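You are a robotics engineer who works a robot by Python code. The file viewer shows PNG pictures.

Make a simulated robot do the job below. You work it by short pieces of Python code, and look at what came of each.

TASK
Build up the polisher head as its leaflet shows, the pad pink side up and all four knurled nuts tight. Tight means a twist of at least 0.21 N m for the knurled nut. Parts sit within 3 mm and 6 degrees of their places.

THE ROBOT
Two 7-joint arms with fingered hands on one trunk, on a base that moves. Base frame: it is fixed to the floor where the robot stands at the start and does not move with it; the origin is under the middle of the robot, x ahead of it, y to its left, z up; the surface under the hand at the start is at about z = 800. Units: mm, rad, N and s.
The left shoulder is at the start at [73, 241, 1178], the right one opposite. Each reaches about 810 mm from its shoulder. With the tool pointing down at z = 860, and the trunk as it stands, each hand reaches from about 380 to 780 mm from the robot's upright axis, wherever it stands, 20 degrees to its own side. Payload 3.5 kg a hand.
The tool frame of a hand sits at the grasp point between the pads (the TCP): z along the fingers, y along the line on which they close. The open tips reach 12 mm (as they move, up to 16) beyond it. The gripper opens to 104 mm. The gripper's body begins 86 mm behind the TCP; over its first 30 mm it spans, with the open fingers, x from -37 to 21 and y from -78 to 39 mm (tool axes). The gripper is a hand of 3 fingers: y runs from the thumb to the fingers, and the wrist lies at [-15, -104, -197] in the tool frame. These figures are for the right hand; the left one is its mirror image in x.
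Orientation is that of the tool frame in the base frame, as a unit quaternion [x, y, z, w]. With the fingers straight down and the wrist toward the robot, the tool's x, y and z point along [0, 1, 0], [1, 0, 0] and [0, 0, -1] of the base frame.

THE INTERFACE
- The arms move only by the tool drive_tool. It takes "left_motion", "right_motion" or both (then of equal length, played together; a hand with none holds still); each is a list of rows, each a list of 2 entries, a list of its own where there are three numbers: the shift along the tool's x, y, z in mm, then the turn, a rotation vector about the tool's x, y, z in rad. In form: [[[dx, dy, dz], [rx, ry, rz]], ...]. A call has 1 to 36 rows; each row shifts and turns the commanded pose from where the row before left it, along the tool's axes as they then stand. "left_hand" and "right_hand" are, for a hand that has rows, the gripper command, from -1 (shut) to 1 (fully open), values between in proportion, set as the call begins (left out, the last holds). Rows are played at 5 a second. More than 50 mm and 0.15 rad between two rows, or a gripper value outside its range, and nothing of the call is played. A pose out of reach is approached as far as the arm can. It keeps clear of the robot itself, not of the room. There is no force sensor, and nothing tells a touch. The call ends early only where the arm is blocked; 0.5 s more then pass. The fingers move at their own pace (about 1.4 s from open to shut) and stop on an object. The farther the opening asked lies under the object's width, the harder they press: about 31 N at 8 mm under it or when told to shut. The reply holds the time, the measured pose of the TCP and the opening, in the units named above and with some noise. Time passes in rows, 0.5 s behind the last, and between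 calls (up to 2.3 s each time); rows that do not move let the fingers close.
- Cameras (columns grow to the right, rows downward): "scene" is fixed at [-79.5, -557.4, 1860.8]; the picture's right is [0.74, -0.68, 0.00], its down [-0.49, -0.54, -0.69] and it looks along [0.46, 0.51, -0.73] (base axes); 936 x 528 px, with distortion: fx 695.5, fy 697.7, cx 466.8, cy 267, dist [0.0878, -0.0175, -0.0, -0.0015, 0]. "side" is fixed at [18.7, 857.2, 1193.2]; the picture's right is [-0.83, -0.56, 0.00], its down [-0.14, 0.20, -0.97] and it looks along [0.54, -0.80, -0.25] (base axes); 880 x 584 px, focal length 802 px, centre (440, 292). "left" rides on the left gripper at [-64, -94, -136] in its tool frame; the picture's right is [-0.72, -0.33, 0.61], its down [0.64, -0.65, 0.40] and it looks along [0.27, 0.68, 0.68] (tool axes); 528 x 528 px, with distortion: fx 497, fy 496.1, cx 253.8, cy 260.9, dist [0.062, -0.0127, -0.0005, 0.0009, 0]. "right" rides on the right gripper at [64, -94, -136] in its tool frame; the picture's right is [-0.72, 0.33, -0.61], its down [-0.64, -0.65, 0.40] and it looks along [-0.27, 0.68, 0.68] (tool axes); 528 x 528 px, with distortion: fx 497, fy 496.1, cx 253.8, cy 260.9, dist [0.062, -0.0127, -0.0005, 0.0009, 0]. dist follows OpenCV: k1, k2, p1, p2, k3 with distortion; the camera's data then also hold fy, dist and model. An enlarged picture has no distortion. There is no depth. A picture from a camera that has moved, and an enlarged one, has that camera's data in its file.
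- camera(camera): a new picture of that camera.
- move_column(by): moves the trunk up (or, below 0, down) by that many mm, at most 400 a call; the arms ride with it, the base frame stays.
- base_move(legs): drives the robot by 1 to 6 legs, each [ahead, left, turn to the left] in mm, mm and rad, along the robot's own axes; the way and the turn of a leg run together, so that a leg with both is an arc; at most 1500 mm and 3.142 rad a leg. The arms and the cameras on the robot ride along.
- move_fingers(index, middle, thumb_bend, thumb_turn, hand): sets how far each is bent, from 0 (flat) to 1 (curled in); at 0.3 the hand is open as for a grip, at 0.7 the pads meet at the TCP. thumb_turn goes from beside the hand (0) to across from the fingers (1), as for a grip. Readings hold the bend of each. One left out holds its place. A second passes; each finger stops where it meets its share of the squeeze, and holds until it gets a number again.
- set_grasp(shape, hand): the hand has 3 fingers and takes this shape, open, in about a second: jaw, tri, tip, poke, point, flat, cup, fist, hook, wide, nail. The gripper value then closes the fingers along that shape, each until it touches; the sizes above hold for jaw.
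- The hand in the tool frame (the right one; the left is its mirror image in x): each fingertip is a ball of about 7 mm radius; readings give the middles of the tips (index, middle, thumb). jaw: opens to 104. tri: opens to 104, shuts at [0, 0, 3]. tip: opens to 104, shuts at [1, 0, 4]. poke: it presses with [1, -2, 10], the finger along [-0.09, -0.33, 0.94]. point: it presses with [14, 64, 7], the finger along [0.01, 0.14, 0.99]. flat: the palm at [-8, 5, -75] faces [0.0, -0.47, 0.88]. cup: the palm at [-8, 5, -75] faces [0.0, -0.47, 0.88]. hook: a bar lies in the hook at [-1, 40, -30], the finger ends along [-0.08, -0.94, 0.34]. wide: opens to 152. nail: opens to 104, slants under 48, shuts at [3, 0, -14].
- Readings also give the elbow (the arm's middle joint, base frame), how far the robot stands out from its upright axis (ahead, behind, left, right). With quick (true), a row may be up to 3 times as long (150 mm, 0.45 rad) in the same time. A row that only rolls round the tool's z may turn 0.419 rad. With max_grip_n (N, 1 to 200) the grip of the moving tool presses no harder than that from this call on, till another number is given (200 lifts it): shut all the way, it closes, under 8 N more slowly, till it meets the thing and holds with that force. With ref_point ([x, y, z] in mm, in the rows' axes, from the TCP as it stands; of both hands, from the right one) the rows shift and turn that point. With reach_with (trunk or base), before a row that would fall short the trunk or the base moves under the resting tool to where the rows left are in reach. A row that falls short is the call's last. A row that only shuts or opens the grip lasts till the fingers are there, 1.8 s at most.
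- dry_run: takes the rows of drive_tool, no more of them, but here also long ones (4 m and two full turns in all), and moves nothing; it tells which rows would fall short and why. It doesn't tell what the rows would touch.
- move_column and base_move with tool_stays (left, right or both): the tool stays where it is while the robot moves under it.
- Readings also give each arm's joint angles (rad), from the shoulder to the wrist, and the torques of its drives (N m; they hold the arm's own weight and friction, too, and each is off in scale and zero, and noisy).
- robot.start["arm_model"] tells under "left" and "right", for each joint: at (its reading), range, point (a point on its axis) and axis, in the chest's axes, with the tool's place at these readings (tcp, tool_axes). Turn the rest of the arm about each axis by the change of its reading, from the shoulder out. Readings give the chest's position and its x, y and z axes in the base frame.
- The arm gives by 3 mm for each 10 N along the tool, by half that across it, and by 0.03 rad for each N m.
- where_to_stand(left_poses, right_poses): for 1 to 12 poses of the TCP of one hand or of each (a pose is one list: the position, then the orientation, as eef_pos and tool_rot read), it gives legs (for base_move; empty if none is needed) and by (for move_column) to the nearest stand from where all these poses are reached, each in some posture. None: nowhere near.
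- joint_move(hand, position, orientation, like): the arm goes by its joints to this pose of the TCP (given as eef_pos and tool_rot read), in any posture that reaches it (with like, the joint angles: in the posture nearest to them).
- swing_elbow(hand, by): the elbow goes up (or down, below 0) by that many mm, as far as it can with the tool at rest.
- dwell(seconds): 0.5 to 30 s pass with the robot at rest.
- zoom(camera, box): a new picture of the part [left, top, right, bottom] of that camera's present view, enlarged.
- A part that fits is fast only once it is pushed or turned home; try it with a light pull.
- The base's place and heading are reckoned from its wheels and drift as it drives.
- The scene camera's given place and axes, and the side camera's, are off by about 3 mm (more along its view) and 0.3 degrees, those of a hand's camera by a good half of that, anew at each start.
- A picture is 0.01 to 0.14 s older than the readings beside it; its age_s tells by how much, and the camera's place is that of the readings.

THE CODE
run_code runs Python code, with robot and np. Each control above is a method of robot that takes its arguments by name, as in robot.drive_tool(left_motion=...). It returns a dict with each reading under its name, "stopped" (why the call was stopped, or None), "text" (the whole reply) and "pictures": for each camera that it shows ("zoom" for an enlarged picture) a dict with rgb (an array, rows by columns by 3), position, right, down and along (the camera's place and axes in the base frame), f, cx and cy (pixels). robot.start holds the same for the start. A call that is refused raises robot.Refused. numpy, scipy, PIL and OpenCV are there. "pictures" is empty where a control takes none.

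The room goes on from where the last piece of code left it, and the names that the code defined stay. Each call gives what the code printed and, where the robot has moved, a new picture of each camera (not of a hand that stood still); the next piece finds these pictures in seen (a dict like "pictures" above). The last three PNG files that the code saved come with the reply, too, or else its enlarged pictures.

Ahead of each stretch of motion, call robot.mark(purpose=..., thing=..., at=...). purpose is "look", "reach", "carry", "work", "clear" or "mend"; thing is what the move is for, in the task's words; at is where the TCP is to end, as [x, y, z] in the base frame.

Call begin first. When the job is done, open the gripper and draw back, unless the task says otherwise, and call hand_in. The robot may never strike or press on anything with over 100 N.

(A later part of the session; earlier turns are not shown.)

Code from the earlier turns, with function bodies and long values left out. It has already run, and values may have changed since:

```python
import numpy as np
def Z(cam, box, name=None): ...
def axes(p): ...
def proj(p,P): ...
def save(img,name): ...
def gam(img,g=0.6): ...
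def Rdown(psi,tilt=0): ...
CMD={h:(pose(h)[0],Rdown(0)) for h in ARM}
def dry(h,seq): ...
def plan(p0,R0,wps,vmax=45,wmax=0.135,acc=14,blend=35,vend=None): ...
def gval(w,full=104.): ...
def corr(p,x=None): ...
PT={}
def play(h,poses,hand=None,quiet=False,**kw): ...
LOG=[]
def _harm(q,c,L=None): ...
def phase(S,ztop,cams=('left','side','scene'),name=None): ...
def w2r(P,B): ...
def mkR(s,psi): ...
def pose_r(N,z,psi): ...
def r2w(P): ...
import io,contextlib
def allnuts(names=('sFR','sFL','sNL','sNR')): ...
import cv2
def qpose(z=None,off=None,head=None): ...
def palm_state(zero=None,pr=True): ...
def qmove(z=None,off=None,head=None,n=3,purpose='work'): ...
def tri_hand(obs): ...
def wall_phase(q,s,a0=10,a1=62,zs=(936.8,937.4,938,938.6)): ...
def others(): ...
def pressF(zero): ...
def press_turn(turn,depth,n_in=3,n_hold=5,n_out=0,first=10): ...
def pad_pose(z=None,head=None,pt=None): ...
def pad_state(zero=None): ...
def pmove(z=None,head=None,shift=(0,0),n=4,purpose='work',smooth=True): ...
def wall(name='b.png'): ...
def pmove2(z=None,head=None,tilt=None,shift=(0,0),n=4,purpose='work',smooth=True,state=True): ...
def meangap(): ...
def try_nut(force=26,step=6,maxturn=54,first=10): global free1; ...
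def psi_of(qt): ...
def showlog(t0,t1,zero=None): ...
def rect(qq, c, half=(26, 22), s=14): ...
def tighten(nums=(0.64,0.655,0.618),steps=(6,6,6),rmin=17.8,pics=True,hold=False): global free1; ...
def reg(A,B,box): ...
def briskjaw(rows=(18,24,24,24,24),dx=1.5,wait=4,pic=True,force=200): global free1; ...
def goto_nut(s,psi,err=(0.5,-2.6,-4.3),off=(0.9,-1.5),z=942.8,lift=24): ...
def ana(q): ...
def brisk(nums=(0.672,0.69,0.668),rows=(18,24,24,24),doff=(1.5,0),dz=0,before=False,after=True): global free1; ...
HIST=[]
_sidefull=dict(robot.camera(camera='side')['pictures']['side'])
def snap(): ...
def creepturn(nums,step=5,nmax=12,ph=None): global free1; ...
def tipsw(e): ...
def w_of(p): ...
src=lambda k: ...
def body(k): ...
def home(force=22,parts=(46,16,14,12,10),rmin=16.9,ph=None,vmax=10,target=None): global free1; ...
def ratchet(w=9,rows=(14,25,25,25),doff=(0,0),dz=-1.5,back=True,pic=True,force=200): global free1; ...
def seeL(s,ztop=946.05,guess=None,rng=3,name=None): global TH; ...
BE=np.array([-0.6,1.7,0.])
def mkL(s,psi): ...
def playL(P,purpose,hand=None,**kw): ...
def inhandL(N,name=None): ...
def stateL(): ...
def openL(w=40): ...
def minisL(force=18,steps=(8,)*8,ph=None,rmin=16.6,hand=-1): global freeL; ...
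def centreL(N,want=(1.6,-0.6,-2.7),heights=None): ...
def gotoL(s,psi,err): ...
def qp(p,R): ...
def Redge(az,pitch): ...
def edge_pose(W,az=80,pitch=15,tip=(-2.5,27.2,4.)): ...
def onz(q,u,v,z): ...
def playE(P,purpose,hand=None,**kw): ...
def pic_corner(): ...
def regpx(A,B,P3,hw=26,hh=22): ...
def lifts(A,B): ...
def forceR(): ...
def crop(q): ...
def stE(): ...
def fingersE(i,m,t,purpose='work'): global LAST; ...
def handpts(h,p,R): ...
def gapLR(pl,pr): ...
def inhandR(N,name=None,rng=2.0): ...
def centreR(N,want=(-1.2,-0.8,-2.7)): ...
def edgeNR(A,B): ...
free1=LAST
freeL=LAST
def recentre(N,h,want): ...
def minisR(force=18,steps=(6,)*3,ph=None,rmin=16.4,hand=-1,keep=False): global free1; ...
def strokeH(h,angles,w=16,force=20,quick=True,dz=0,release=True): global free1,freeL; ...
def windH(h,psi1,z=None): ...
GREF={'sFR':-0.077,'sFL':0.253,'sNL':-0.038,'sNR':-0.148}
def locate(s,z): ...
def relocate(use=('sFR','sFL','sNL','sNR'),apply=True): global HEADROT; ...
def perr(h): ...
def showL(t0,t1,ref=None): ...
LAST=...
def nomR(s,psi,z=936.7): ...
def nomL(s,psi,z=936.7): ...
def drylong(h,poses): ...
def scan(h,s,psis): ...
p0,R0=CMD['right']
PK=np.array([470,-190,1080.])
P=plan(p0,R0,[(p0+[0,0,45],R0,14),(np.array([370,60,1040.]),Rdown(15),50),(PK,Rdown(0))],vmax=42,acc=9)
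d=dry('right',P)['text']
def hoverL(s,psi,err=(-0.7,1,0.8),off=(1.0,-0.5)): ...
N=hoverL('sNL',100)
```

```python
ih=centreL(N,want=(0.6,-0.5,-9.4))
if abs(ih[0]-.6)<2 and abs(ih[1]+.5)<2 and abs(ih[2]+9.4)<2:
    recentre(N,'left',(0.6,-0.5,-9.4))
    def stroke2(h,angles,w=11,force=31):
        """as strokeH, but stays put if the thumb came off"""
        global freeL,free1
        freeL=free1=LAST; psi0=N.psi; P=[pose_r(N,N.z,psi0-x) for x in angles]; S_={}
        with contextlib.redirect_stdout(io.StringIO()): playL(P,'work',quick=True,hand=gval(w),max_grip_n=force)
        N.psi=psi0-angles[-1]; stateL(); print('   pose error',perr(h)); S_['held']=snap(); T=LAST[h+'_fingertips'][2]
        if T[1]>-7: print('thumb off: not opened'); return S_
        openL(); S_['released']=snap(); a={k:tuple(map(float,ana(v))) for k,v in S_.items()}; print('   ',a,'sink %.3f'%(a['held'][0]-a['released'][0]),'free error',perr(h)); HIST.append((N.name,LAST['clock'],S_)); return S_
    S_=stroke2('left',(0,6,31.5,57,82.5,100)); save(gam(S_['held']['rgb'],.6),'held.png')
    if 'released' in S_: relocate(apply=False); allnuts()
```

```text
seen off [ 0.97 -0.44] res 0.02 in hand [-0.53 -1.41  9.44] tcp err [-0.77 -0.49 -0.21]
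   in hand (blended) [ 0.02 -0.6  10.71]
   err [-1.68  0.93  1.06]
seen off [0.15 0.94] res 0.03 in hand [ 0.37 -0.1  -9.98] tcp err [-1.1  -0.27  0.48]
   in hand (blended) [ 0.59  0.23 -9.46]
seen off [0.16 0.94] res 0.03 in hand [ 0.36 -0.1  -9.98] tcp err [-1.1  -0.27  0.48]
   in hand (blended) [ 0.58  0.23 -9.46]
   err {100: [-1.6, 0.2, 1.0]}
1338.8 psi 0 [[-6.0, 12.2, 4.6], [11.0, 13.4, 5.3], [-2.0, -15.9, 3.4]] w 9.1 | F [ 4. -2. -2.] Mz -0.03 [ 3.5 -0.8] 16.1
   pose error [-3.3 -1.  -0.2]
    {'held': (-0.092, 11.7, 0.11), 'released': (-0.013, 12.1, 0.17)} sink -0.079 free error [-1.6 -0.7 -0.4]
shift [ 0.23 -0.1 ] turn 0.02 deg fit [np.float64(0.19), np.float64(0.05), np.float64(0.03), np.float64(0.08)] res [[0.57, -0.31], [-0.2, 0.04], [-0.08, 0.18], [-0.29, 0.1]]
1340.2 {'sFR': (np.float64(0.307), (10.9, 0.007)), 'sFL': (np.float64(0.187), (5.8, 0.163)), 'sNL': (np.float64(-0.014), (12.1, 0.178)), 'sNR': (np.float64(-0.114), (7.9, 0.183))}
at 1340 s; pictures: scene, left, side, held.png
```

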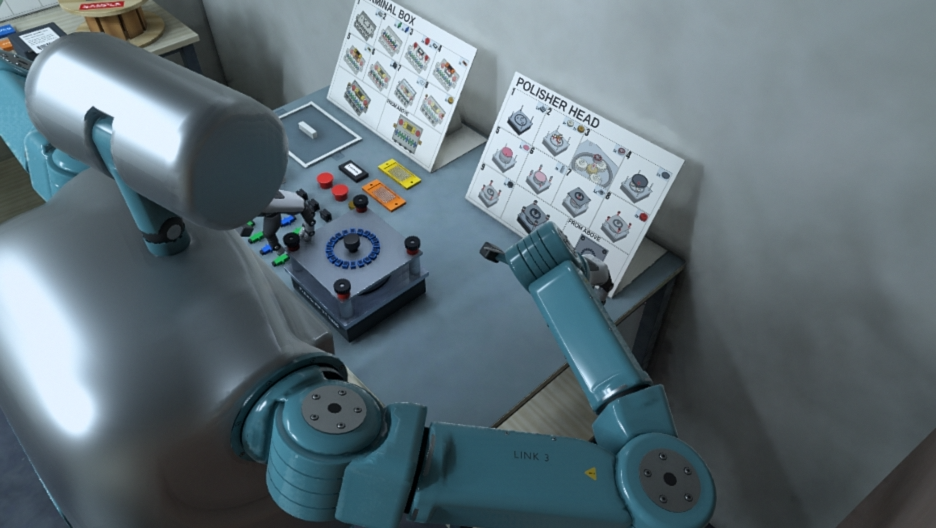

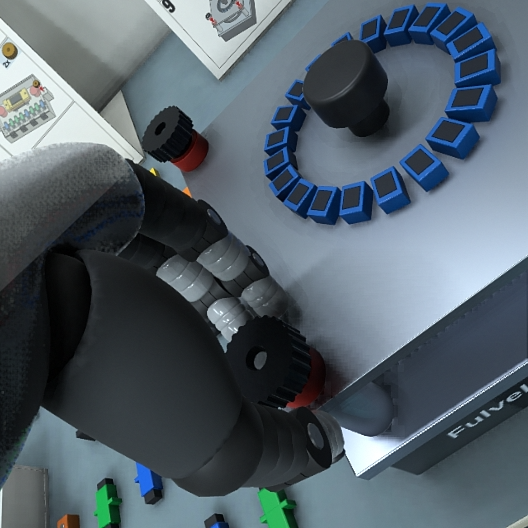

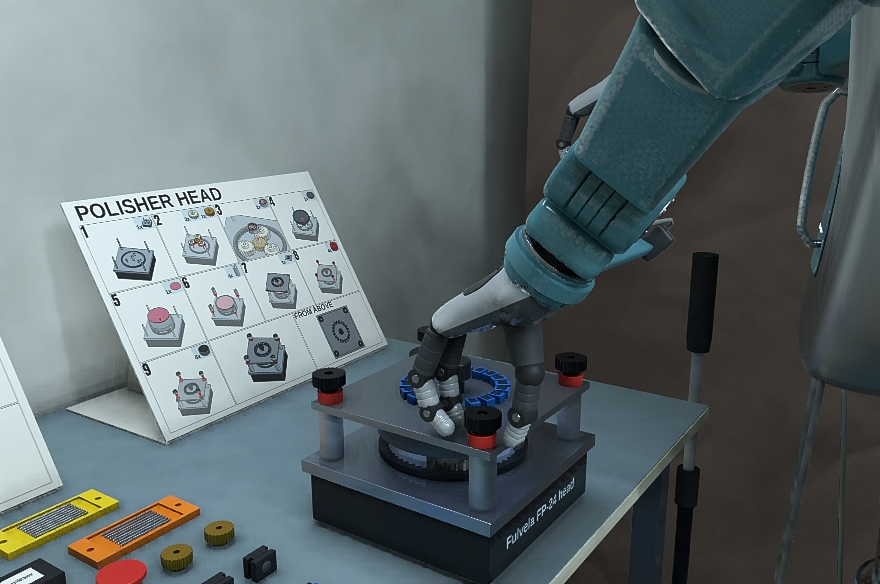

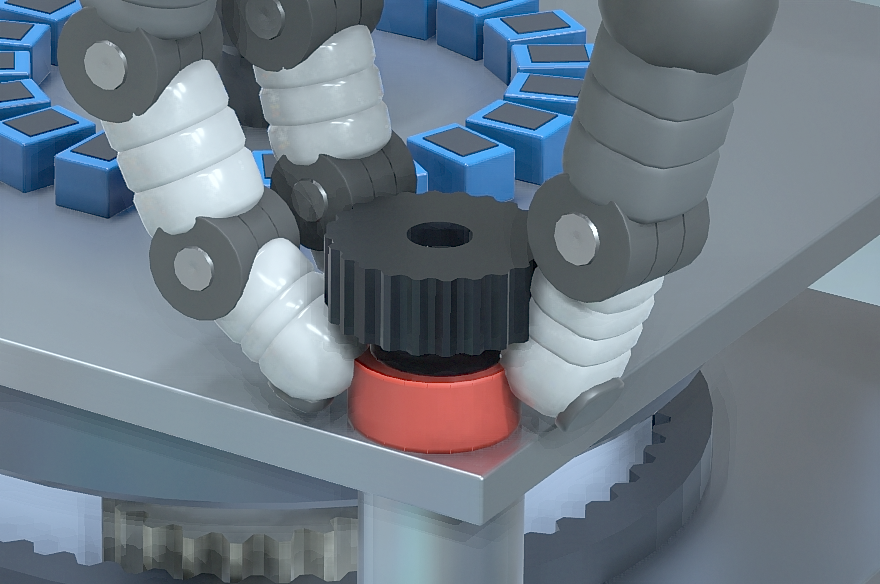

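```python
print([(e['clock'],e['left_joint angles']) for e in LOG[-3:]]); print(LAST['left_elbow'],[l for l in LAST['text'].split('\n') if 'allow' in l])
recentre(N,'left',(0.6,-0.5,-9.4))
for e in LOG:
    if 1325.5<e['clock']<1329.5: print(e['clock'],e['right_joint angles'],e['right_bend'],e['right_fingertips'])
for e in LOG[-3:]: print(e['clock'],e['left_bend'],e['left_fingertips'])
```

```text
[(1336.4, [1.321, 1.047, -1.813, 2.185, 1.026, -1.894, 2.979]), (1338.8, [1.37, 1.634, -2.054, 2.403, 0.243, -0.798, 1.379]), (1340.2, [1.37, 1.635, -2.054, 2.402, 0.241, -0.796, 1.377])]
[50.0, 545.1, 1277.3] ["left joints allow a turn about the tool's z of: [0.349, -1.745]"]
seen off [-0.78  0.32] res 0.04 in hand [  0.18  -1.98 -11.74] tcp err [-0.24 -0.81 -1.33]
   in hand (blended) [  0.37  -1.7  -11.29]
   err {100: [-1.6, 0.2, 1.0], 0: [-0.4, 0.4, -0.9]}
1326.0 [1.183, -0.215, -1.536, 1.145, 1.613, -1.073, -0.918] [0.55, 0.55, 0.55, 1.0] [[6.3, 27.3, 3.9], [-10.9, 27.0, 3.9], [0.3, -27.1, 3.1]]
1327.9 [0.918, -0.274, -1.569, 1.552, 0.244, -1.604, 1.332] [0.66, 0.66, 0.68, 1.0] [[6.8, 12.0, 4.7], [-13.1, 12.6, 4.5], [-5.4, -14.6, 2.8]]
1329.2 [0.922, -0.278, -1.566, 1.553, 0.241, -1.613, 1.332] [0.55, 0.55, 0.54, 1.0] [[6.2, 26.9, 4.3], [-11.1, 27.2, 4.5], [0.0, -28.4, 3.4]]
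1336.4 [0.54, 0.55, 0.55, 1.0] [[-6.0, 26.6, 4.1], [10.1, 27.1, 4.5], [-0.1, -28.0, 3.9]]
1338.8 [0.65, 0.65, 0.66, 1.0] [[-6.0, 12.2, 4.6], [11.0, 13.4, 5.3], [-2.0, -15.9, 3.4]]
1340.2 [0.55, 0.54, 0.56, 1.0] [[-6.2, 27.3, 4.0], [11.9, 26.8, 3.7], [0.5, -27.9, 4.0]]
at 1340 s; pictures: 5162_zoom.png
```

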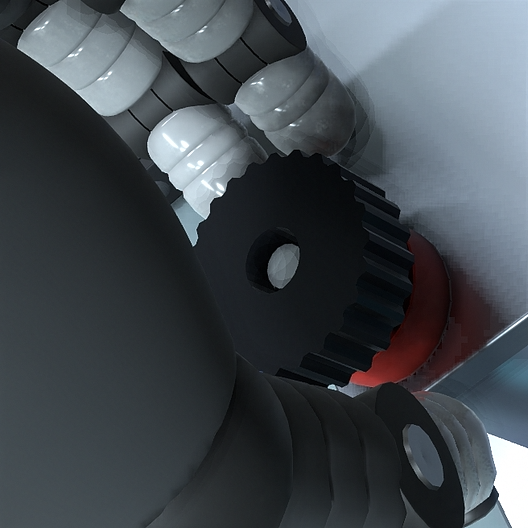

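```python
N.z=946.05-11.0
windH('left',92,946.05-9.2); N.err.pop(100); recentre(N,'left',(0.6,-0.5,-9.2))
d=dry('left',[pose_r(N,N.z,92-x) for x in (0,6,31.5,57,82.5,100)]); print(d.keys(),d['text'][:300])
S_=stroke2('left',(0,6,31.5,57,82.5,100),w=10); print([e['clock'] for e in LOG[-3:]]); save(gam(S_['held']['rgb'],.6),'held.png')
if 'released' in S_: relocate(use=('sFL','sNL','sNR'),apply=False); allnuts(('sFL','sNL','sNR')); print(inhandL(N))
```

```text
seen off [-0.    0.51] res 0.03 in hand [ 0.2  -0.2  -9.57] tcp err [-1.27 -1.33  0.47]
   in hand (blended) [ 0.47  0.21 -8.94]
   err {0: [-0.4, 0.4, -0.9], 92: [-1.6, -0.5, 1.1]}
dict_keys(['stopped', 'text', 'every row is in reach', 'left fingertips at the last pose, as now bent (base frame)', 'pictures']) every row is in reach
left fingertips at the last pose, as now bent (base frame): [[343.0, 343.0, 934.0], [346.0, 359.0, 934.0], [290.0, 356.0, 934.0]]
1343.9 psi -8 [[-6.9, 14.7, 4.8], [12.3, 14.6, 5.8], [-2.4, -17.2, 4.4]] w 10.2 | F [ 3. -1. -3.] Mz 0.05 [ 2.6 -0.2] 17.7
   pose error [-2.9 -1.5 -2.4]
    {'held': (-0.136, 6.6, 0.11), 'released': (-0.063, 7.1, 0.15)} sink -0.073 free error [-1.2 -2.2 -1.3]
[1341.8, 1343.9, 1345.2]
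shift [-0.17  0.04] turn 0.13 deg fit [np.float64(0.04), np.float64(0.03), np.float64(0.07)] res [[-0.07, -0.0], [0.07, 0.04], [0.0, -0.04]]
1345.2 {'sFL': (np.float64(0.019), (6.0, 0.177)), 'sNL': (np.float64(-0.062), (7.1, 0.16)), 'sNR': (np.float64(-0.059), (8.3, 0.187))}
seen off [-1.42 -0.33] res 0.05 in hand [ 0.03 -0.7  -9.64] tcp err [-0.96 -1.08 -1.34]
   in hand (blended) [ 0.36 -0.19 -8.86]
[ 0.36 -0.19 -8.86]
at 1345 s; pictures: scene, left, side, held.png
```

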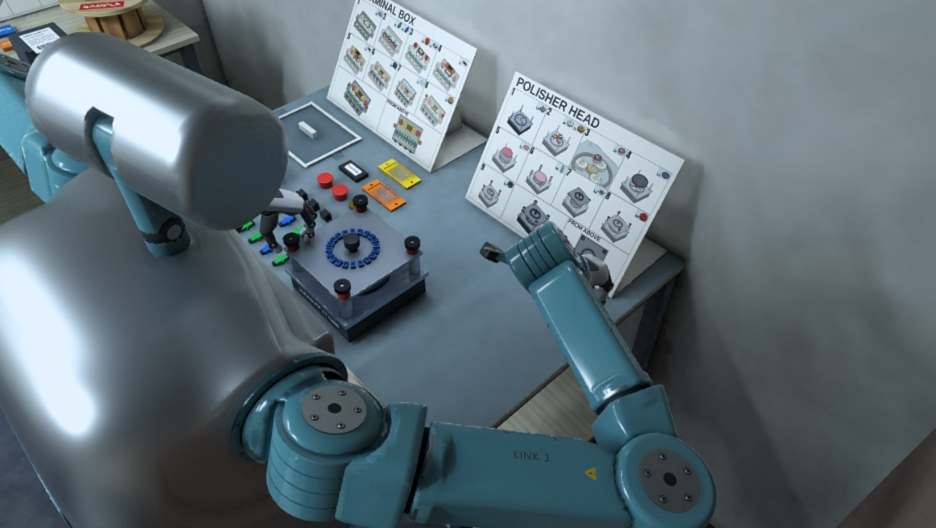

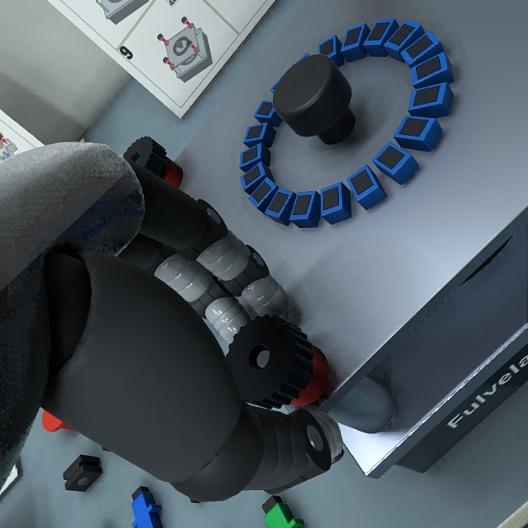

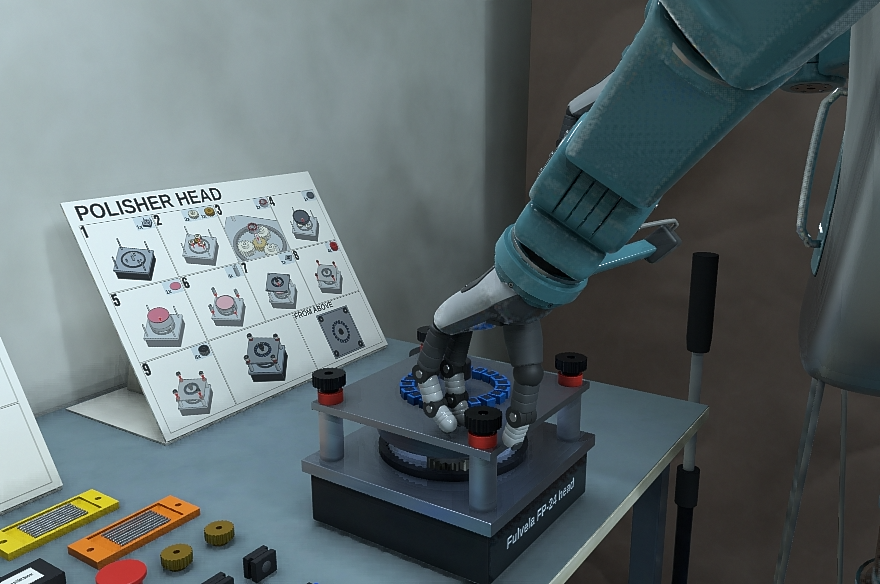

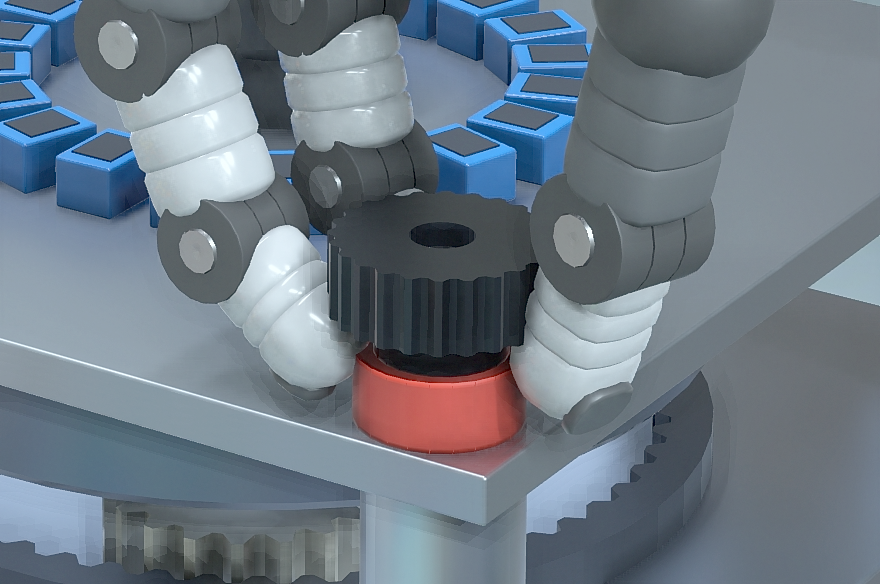

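```python
GREF['sFL']=0.184
relocate(use=('sFL','sNL','sNR')); B_=allnuts(('sFL','sNL','sNR')); freeL=LAST
for dz in (7,9):
    P=[pose_r(N,N.z-h,N.psi) for h in ((3,6,7) if dz==7 else (9,))]
    robot.mark(purpose='look',thing='knurled nut',at=r2w(P[-1][0]).tolist()); play('left',P,quiet=True); stateL(); print(perr('left'))
    A_=allnuts(('sFL','sNL','sNR')); sk={s:round(float(A_[s][0]-B_[s][0]),3) for s in A_}; print('sinks',sk)
    if sk['sNR']<-0.05: break
save(gam(snap()['rgb'],.6),'touch.png')
```

```text
shift [-0.16  0.04] turn 0.13 deg fit [np.float64(0.03), np.float64(0.03), np.float64(0.06)] res [[-0.06, 0.01], [0.07, 0.04], [-0.01, -0.05]]
1345.2 {'sFL': (np.float64(0.163), (5.9, 0.173)), 'sNL': (np.float64(-0.036), (6.8, 0.168)), 'sNR': (np.float64(-0.098), (8.4, 0.184))}
1346.0 psi -8 [[-6.0, 26.5, 3.7], [11.1, 26.9, 4.2], [-0.1, -27.9, 3.6]] w 38.2 | F [-0. -1.  3.] Mz -0.04 [ 3.2 -0. ] 28.1
[ 1.2 -0.3  3.2]
1346.0 {'sFL': (np.float64(0.161), (6.0, 0.175)), 'sNL': (np.float64(-0.096), (6.8, 0.173)), 'sNR': (np.float64(-0.29), (8.3, 0.177))}
sinks {'sFL': -0.002, 'sNL': -0.06, 'sNR': -0.192}
at 1346 s; pictures: scene, left, side, touch.png
```

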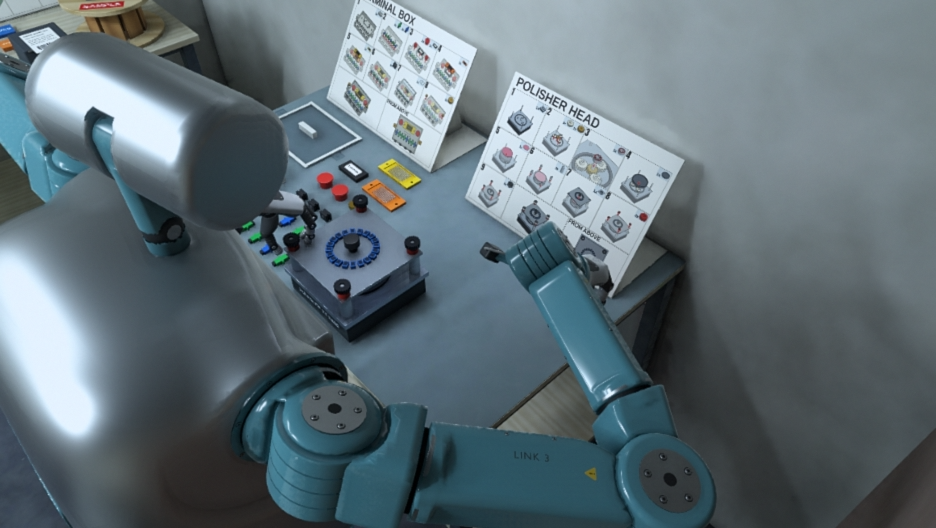

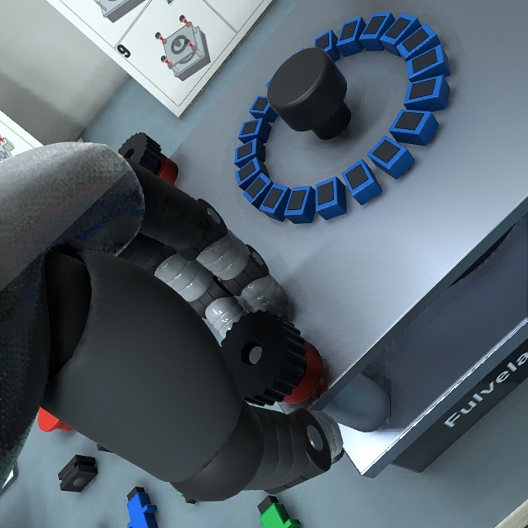

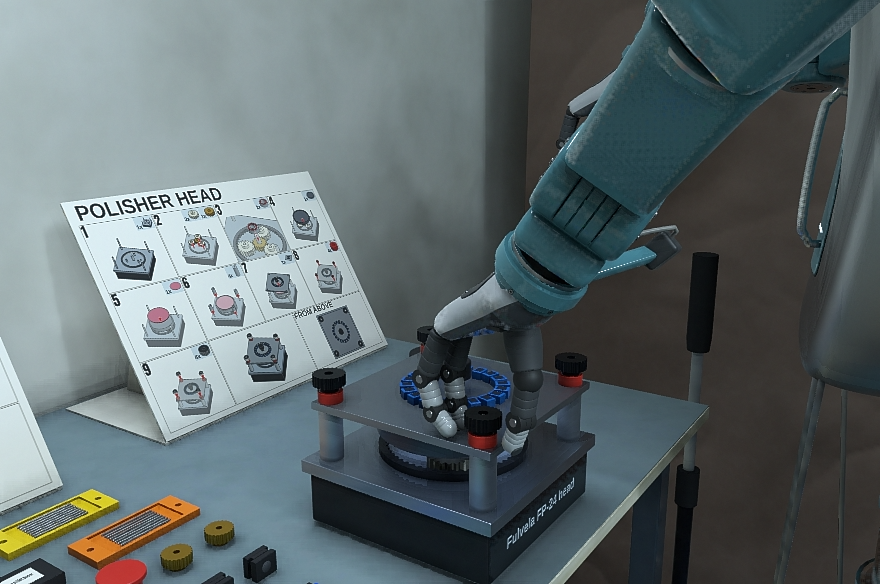

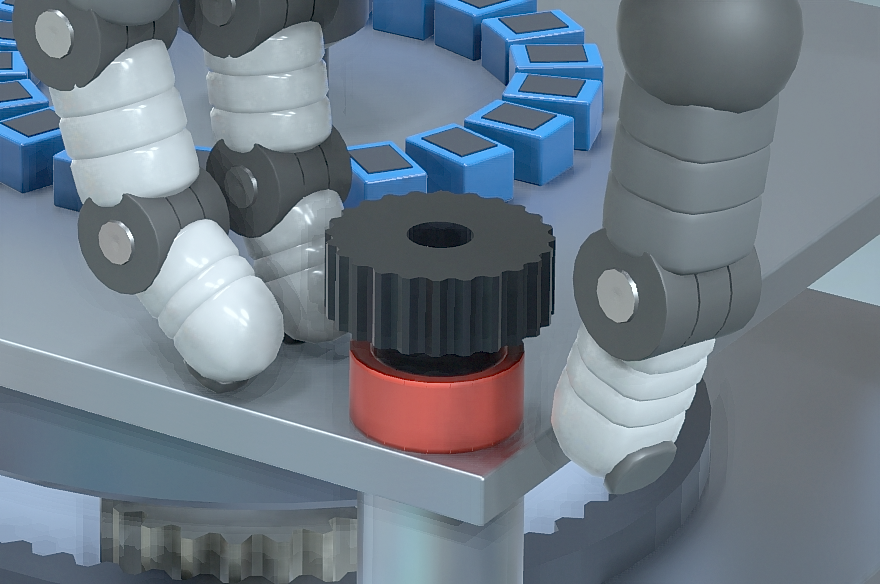

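```python
def cornerpic(s,z=922):
    q_=corr(_sidefull); x=(np.r_[PT[s][:2],z]-q_['position'])@axes(q_).T; u=round(_sidefull['cx']+_sidefull['f']*x[0]/x[2]); v=round(_sidefull['cy']+_sidefull['f']*x[1]/x[2])
    return corr(Z('side',[u-73.33,v-48.67,u+73.33,v+48.67],None))
CA={s:cornerpic(s) for s in ('sNL','sNR','sFL')}
P=[pose_r(N,N.z-h,N.psi) for h in (4,1,0)]
robot.mark(purpose='reach',thing='knurled nut',at=r2w(P[-1][0]).tolist()); play('left',P,quiet=True)
CB={s:cornerpic(s) for s in ('sNL','sNR','sFL')}
def parts(s):
    S=PT[s][:2]; cam=CB[s]['position'][:2]; d=(cam-S)/np.linalg.norm(cam-S); cen=np.mean([PT[k][:2] for k in GREF],0); sg=np.sign(S-cen)
    return {'bore':np.r_[S,946],'knurl low':np.r_[S+14*d,936],'collar top':np.r_[S+11*d,930.2],'collar foot':np.r_[S+11*d,920.2],'plate corner':np.r_[S+13*sg,916.7]}
ims=[]
for s in CA:
    print(s,{k:regpx(CB[s],CA[s],p,30,14 if k!='plate corner' else 34) for k,p in parts(s).items()})
    img=gam(CB[s]['rgb'],.6).copy()
    for k,p in parts(s).items():
        u,v=np.round(proj(CB[s],p)).astype(int); hh=14 if k!='plate corner' else 34; cv2.rectangle(img,(u-30,v-hh),(u+30,v+hh),(0,255,0),1)
    ims.append(img[:,200:680])
save(np.hstack(ims),'corners.png'); allnuts(('sFL','sNL','sNR'))
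```

```text
sNL {'bore': (0.039, -0.07), 'knurl low': (0.011, -0.039), 'collar top': (-0.067, -0.066), 'collar foot': (-0.023, -0.063), 'plate corner': (-0.008, -0.075)}
sNR {'bore': (-0.012, -0.193), 'knurl low': (0.006, -0.189), 'collar top': (-0.003, -0.183), 'collar foot': (0.018, -0.203), 'plate corner': (0.039, -0.114)}
sFL {'bore': (0.003, -0.003), 'knurl low': (-0.007, 0.008), 'collar top': (0.038, 0.053), 'collar foot': (0.059, 0.058), 'plate corner': (0.009, 0.088)}
1347.3 {'sFL': (np.float64(0.163), (6.0, 0.175)), 'sNL': (np.float64(-0.035), (6.7, 0.17)), 'sNR': (np.float64(-0.098), (8.3, 0.183))}
at 1347 s; pictures: scene, left, side, corners.png
```

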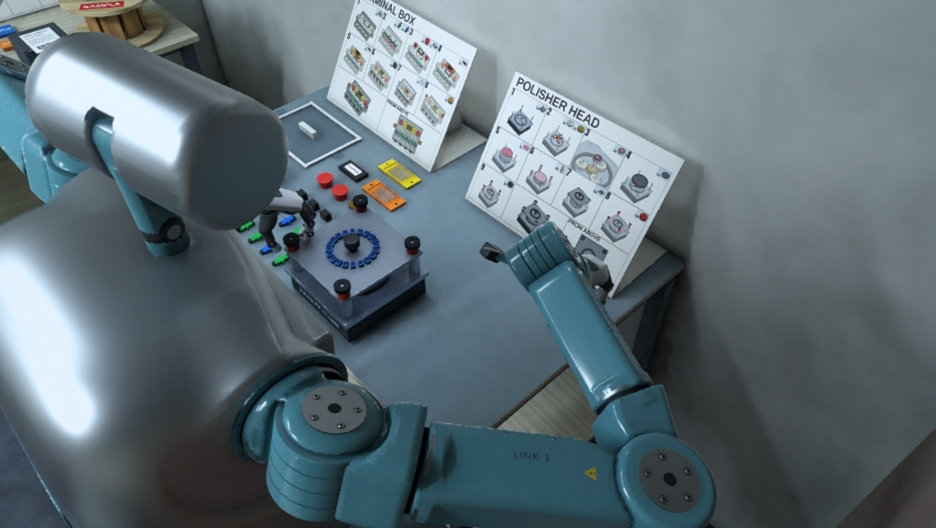

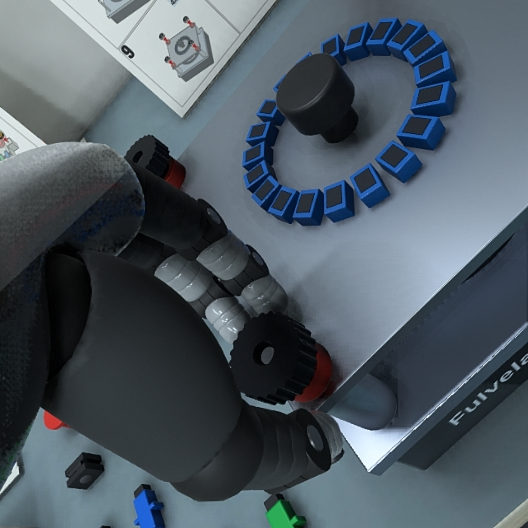

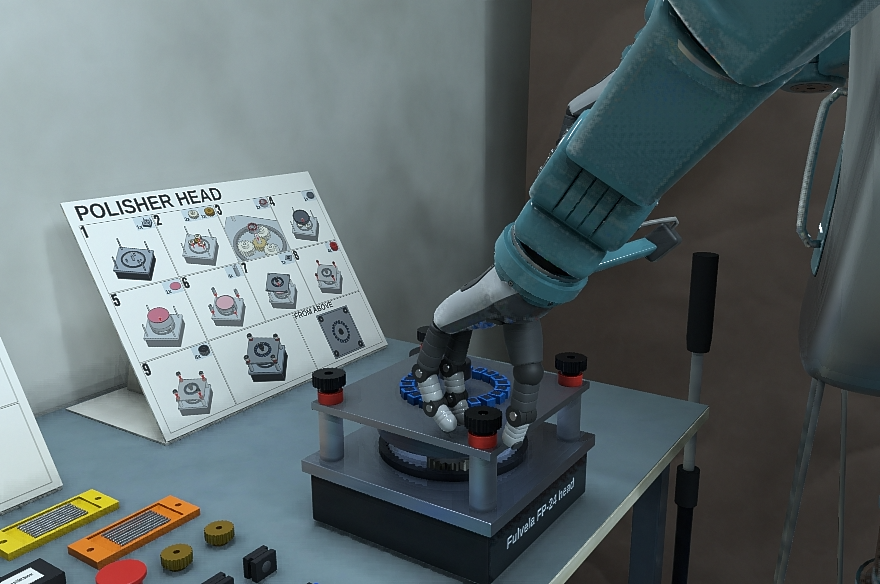

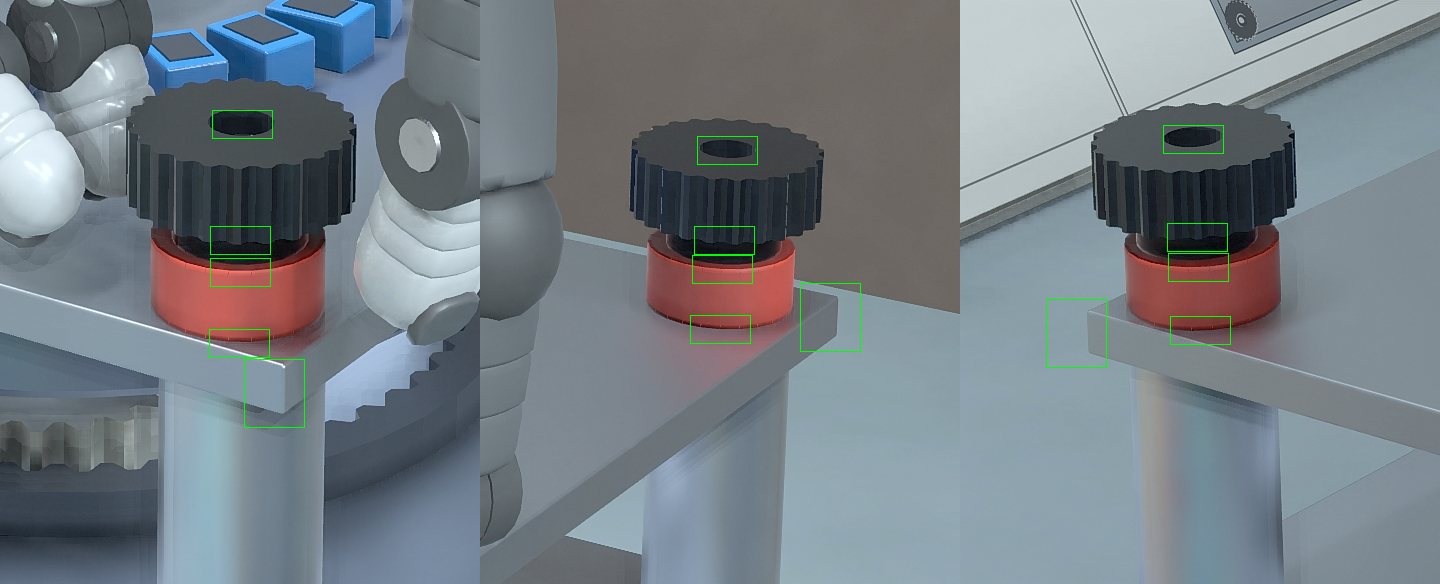

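```python
recentre(N,'left',(0.6,-0.5,-9.0))
windH('left',40,946.05-9.2); recentre(N,'left',(0.6,-0.5,-9.2))
CB={s:cornerpic(s) for s in ('sNL','sNR')}; freeL=LAST
def sample(n=3):
    out=[]
    for i in range(n):
        out+= [('sNR',cornerpic('sNR')),('sNL',cornerpic('sNL'))]
    return out
def showsample(L_):
    for s,q in L_: print('   ',s,{k:regpx(CB[s],q,p,30,14 if k!='plate corner' else 34) for k,p in parts(s).items() if k in('bore','collar foot','plate corner')})
playL([pose_r(N,N.z,N.psi)]*2,'work',hand=gval(8),max_grip_n=31); stateL(); print(perr('left'),LAST['left_bend']); L1=sample(3)
playL([pose_r(N,N.z,N.psi-x) for x in (4,10,16,20)],'work'); N.psi-=20; stateL(); print(perr('left'),LAST['left_bend']); L2=sample(2); qh=snap()
if LAST['left_fingertips'][2][1]<-7: openL()
showsample(L1); print(); showsample(L2); print(ana(qh),ana(snap())); save(gam(qh['rgb'],.6),'held.png')
```

```text
seen off [-0.8   0.64] res 0.08 in hand [-0.47  1.54 -6.62] tcp err [-2.47  0.69  1.69]
   in hand (blended) [-0.34  1.74 -6.31]
   err {0: [-0.4, 0.4, -0.9], 92: [-1.6, -0.5, 1.1], -8: [-2.5, 1.7, 2.0]}
seen off [-0.94 -0.15] res 0.06 in hand [-1.65 -1.69 -8.09] tcp err [-1.78  0.68  1.09]
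   in hand (blended) [-1.26 -1.11 -7.18]
   err {0: [-0.4, 0.4, -0.9], 92: [-1.6, -0.5, 1.1], -8: [-2.5, 1.7, 2.0], 40: [-1.6, 1.9, 2.0]}
1349.4 psi 40 [[-5.7, 11.7, 4.0], [10.9, 12.8, 4.0], [-2.9, -15.0, 2.6]] w 12.1 | F [ 3. -0. -2.] Mz 0.01 [ 3.5 -0.8] 15.5
[-0.4 -0.8  0.3] [0.66, 0.65, 0.65, 1.0]
1351.2 psi 20 [[-6.6, 12.8, 3.0], [11.8, 12.0, 4.1], [0.2, -14.6, 4.3]] w 7.2 | F [ 4.  1. -7.] Mz -0.09 [2.1 0.4] 15.1
[-1.1 -2.1 -1.7] [0.65, 0.65, 0.67, 1.0]
    sNR {'bore': (0.004, -0.05), 'collar foot': (0.003, -0.071), 'plate corner': (-0.01, -0.026)}
    sNL {'bore': (0.015, -0.065), 'collar foot': (0.083, -0.05), 'plate corner': (0.029, -0.029)}
    sNR {'bore': (-0.021, -0.196), 'collar foot': (-0.034, -0.221), 'plate corner': (-0.005, -0.104)}
    sNL {'bore': (-0.022, -0.063), 'collar foot': (0.004, -0.04), 'plate corner': (-0.002, -0.049)}
    sNR {'bore': (-0.015, -0.193), 'collar foot': (-0.039, -0.225), 'plate corner': (-0.002, -0.103)}
    sNL {'bore': (-0.013, -0.062), 'collar foot': (0.002, -0.039), 'plate corner': (-0.004, -0.048)}

    sNR {'bore': (0.01, -0.048), 'collar foot': (-0.011, -0.065), 'plate corner': (-0.024, -0.02)}
    sNL {'bore': (-0.01, -0.062), 'collar foot': (0.162, -0.037), 'plate corner': (-0.028, -0.0)}
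    sNR {'bore': (0.013, -0.048), 'collar foot': (-0.035, -0.052), 'plate corner': (-0.021, -0.021)}
    sNL {'bore': (-0.001, -0.062), 'collar foot': (0.137, -0.033), 'plate corner': (-0.03, -0.001)}
(np.float64(-0.094), 13.1, np.float64(0.13)) (np.float64(-0.025), 13.1, np.float64(0.19))
at 1353 s; pictures: scene, left, side, held.png
```

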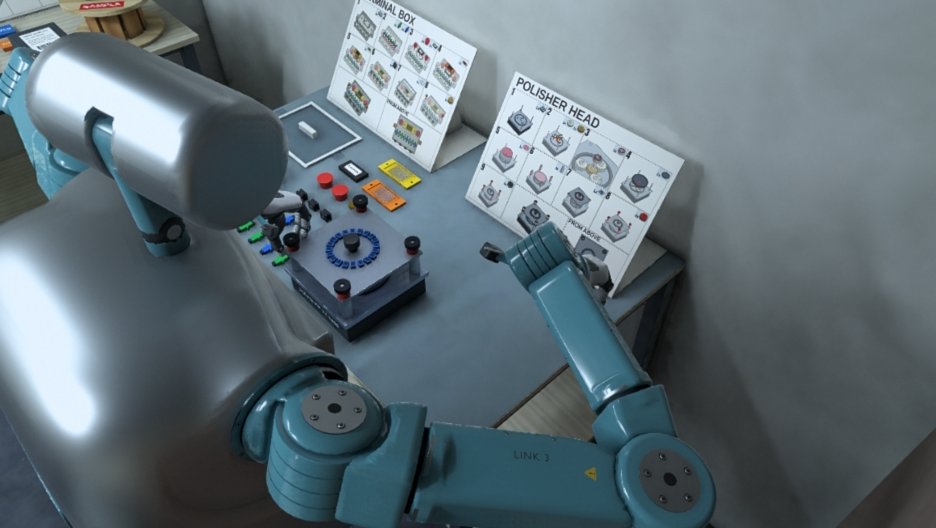

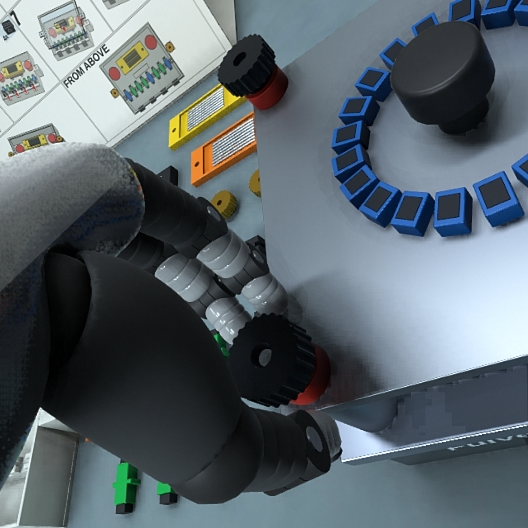

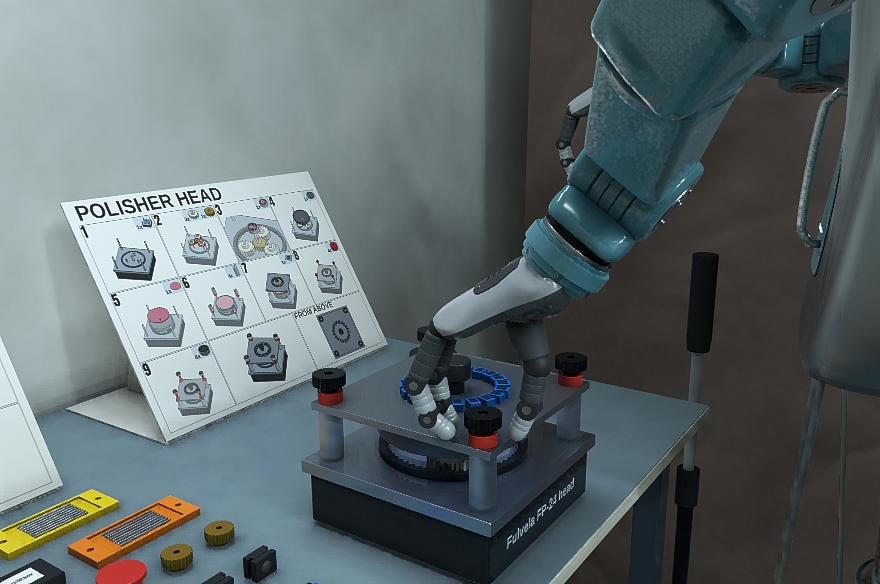

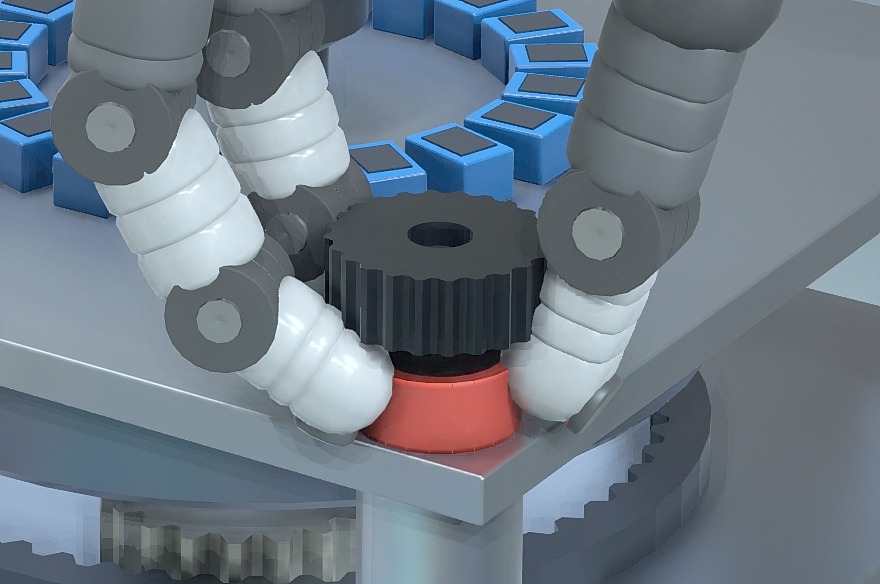

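```python
def ph_of(q,s,z=946.1):
    h=_harm(q,np.r_[PT[s][:2]+[0,.05],z]); return round(float(np.degrees(np.angle(h))/24%15),1),round(float(abs(h)),2)
for s in CB: print('before',s,ph_of(CB[s],s))
for s,q in L1+L2: print(s,ph_of(q,s),q.get('age_s'),[k for k in q if k not in('rgb','position','right','down','along','f','cx','cy')][:6])
allnuts(('sFL','sNL','sNR')); print(phase(PT['sFR'],946.1,cams=('side','scene')))
print(inhandL(N),perr('left'))
```

```text
before sNL (6.7, 0.18)
before sNR (8.4, 0.19)
sNR (8.4, 0.17) 0.03 ['age_s', 'cam', 'corrected', 'raw', '_g0.7']
sNL (6.3, 0.13) 0.037 ['age_s', 'cam', 'corrected', 'raw', '_g0.7']
sNR (8.5, 0.11) 0.03 ['age_s', 'cam', 'corrected', 'raw', '_g0.7']
sNL (11.8, 0.13) 0.03 ['age_s', 'cam', 'corrected', 'raw', '_g0.7']
sNR (8.5, 0.11) 0.03 ['age_s', 'cam', 'corrected', 'raw', '_g0.7']
sNL (11.8, 0.13) 0.03 ['age_s', 'cam', 'corrected', 'raw', '_g0.7']
sNR (8.5, 0.17) 0.026 ['age_s', 'cam', 'corrected', 'raw', '_g0.7']
sNL (13.0, 0.13) 0.023 ['age_s', 'cam', 'corrected', 'raw', '_g0.7']
sNR (8.4, 0.17) 0.03 ['age_s', 'cam', 'corrected', 'raw', '_g0.7']
sNL (13.0, 0.14) 0.037 ['age_s', 'cam', 'corrected', 'raw', '_g0.7']
1353.3 {'sFL': (np.float64(0.162), (6.0, 0.177)), 'sNL': (np.float64(-0.026), (13.1, 0.192)), 'sNR': (np.float64(-0.094), (8.4, 0.18))}
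{'side': (4.7, 0.058), 'scene': (5.2, 0.089)}
seen off [-0.37 -0.6 ] res 0.06 in hand [-0.22  0.25 -8.31] tcp err [-1.77 -0.64  1.44]
   in hand (blended) [ 0.14  0.78 -7.47]
[ 0.14  0.78 -7.47] [ 0.5 -0.7  1.1]
at 1353 s; pictures: 5288_zoom.png, 5290_zoom.png, 5292_zoom.png
```

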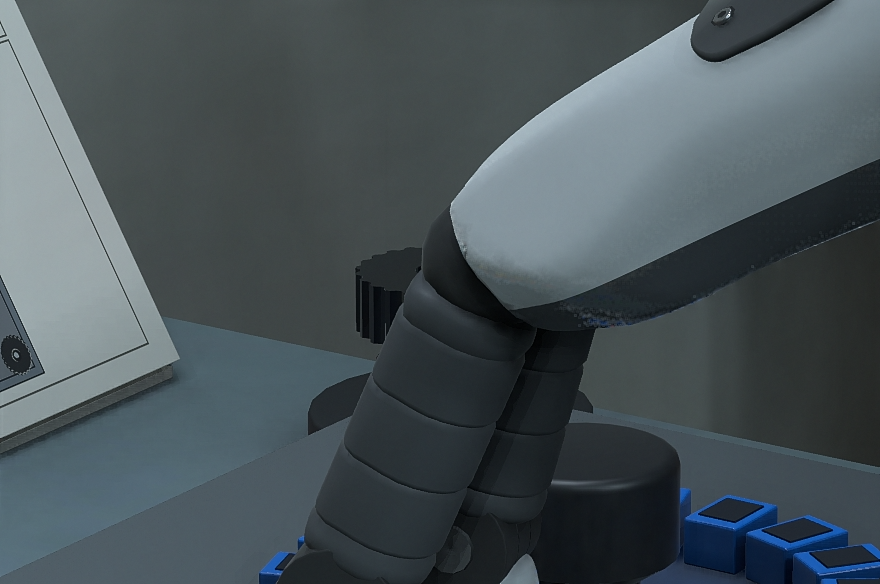

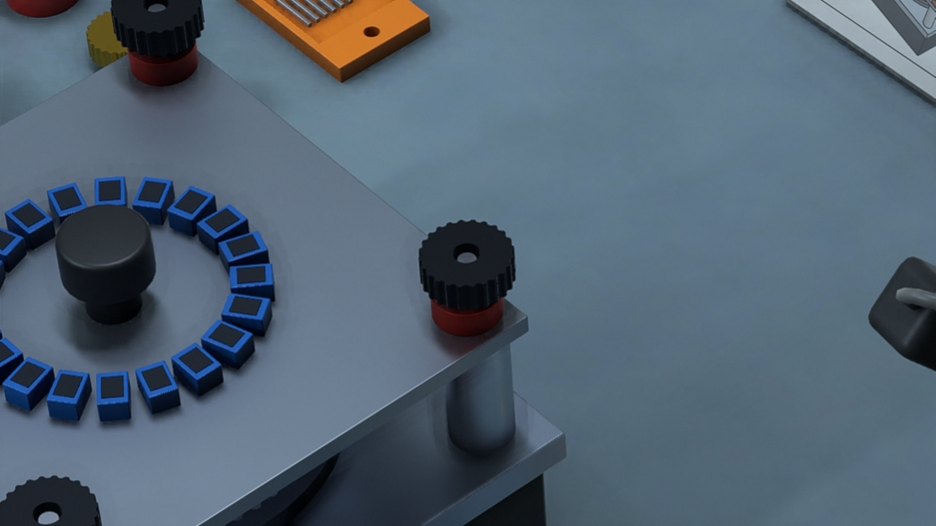

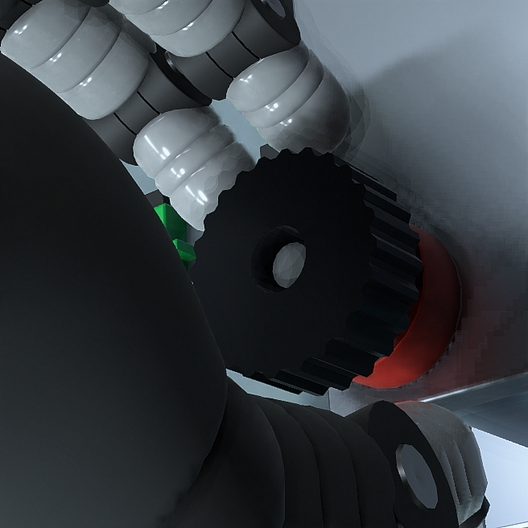

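```python
N.err={}; recentre(N,'left',(1.0,-0.5,-7.5)); N.err={0:N.err[20]}; N.z=946.05-7.5
windH('left',45,946.05-12.0); ih=inhandL(N); freeL=LAST; print(perr('left'))
CB={s:cornerpic(s) for s in ('sNL','sNR')}; print('touching?',allnuts(('sNR',)))
def look():
    a,b=cornerpic('sNL'),cornerpic('sNR'); return a,b
LL_=[]; playL([pose_r(N,N.z,N.psi)]*3,'work',hand=gval(10),max_grip_n=31); stateL(); print('    ',perr('left')); LL_.append(look())
for i in range(5):
    if LAST['left_fingertips'][2][1]>-9: break
    playL([pose_r(N,N.z,N.psi-x) for x in (2.5,5)],'work'); N.psi-=5; stateL(); print('    ',perr('left')); LL_.append(look())
qh=snap()
if LAST['left_fingertips'][2][1]<-7: openL(); LL_.append(look())
for a,b in LL_: print('sNL',ph_of(a,'sNL'),regpx(CB['sNL'],a,parts('sNL')['bore'],30,14),'sNR',regpx(CB['sNR'],b,parts('sNR')['bore'],30,14))
save(gam(qh['rgb'],.6),'held.png')
```

```text
seen off [-0.33 -0.56] res 0.05 in hand [-0.19  0.3  -8.31] tcp err [-1.77 -0.64  1.44]
   in hand (blended) [ 0.15  0.82 -7.5 ]
   err {20: [-2.4, 1.1, 2.2]}
Traceback (most recent call last):
  File "code415", line 7, in playL
    robot.mark(purpose=purpose,thing='knurled nut',at=r2w(P[-1][0]).tolist()); return play('left',P,hand,quiet=True,**kw)
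                                                                                      ~~~~^^^^^^^^^^^^^^^^^^^^^^^^^^^^^^^
  File "code25", line 15, in play
    r=_play(h,poses,hand,quiet,**kw)
  File "code129", line 4, in _play
    r=_play0(h,poses,hand,quiet,**kw); LOG.append({**{k:v for k,v in r.items() if k not in('pictures','text')},'cmd':CMD[h],'hand':hand}); return r
  File "code17", line 42, in play
    r=robot.drive_tool(**a,**kw); LAST=r; CMD[h]=ch[-1]
Refused: row 2 steps farther than a row can; nothing moved
at 1353 s; pictures: scene, side, 5294_zoom.png
```

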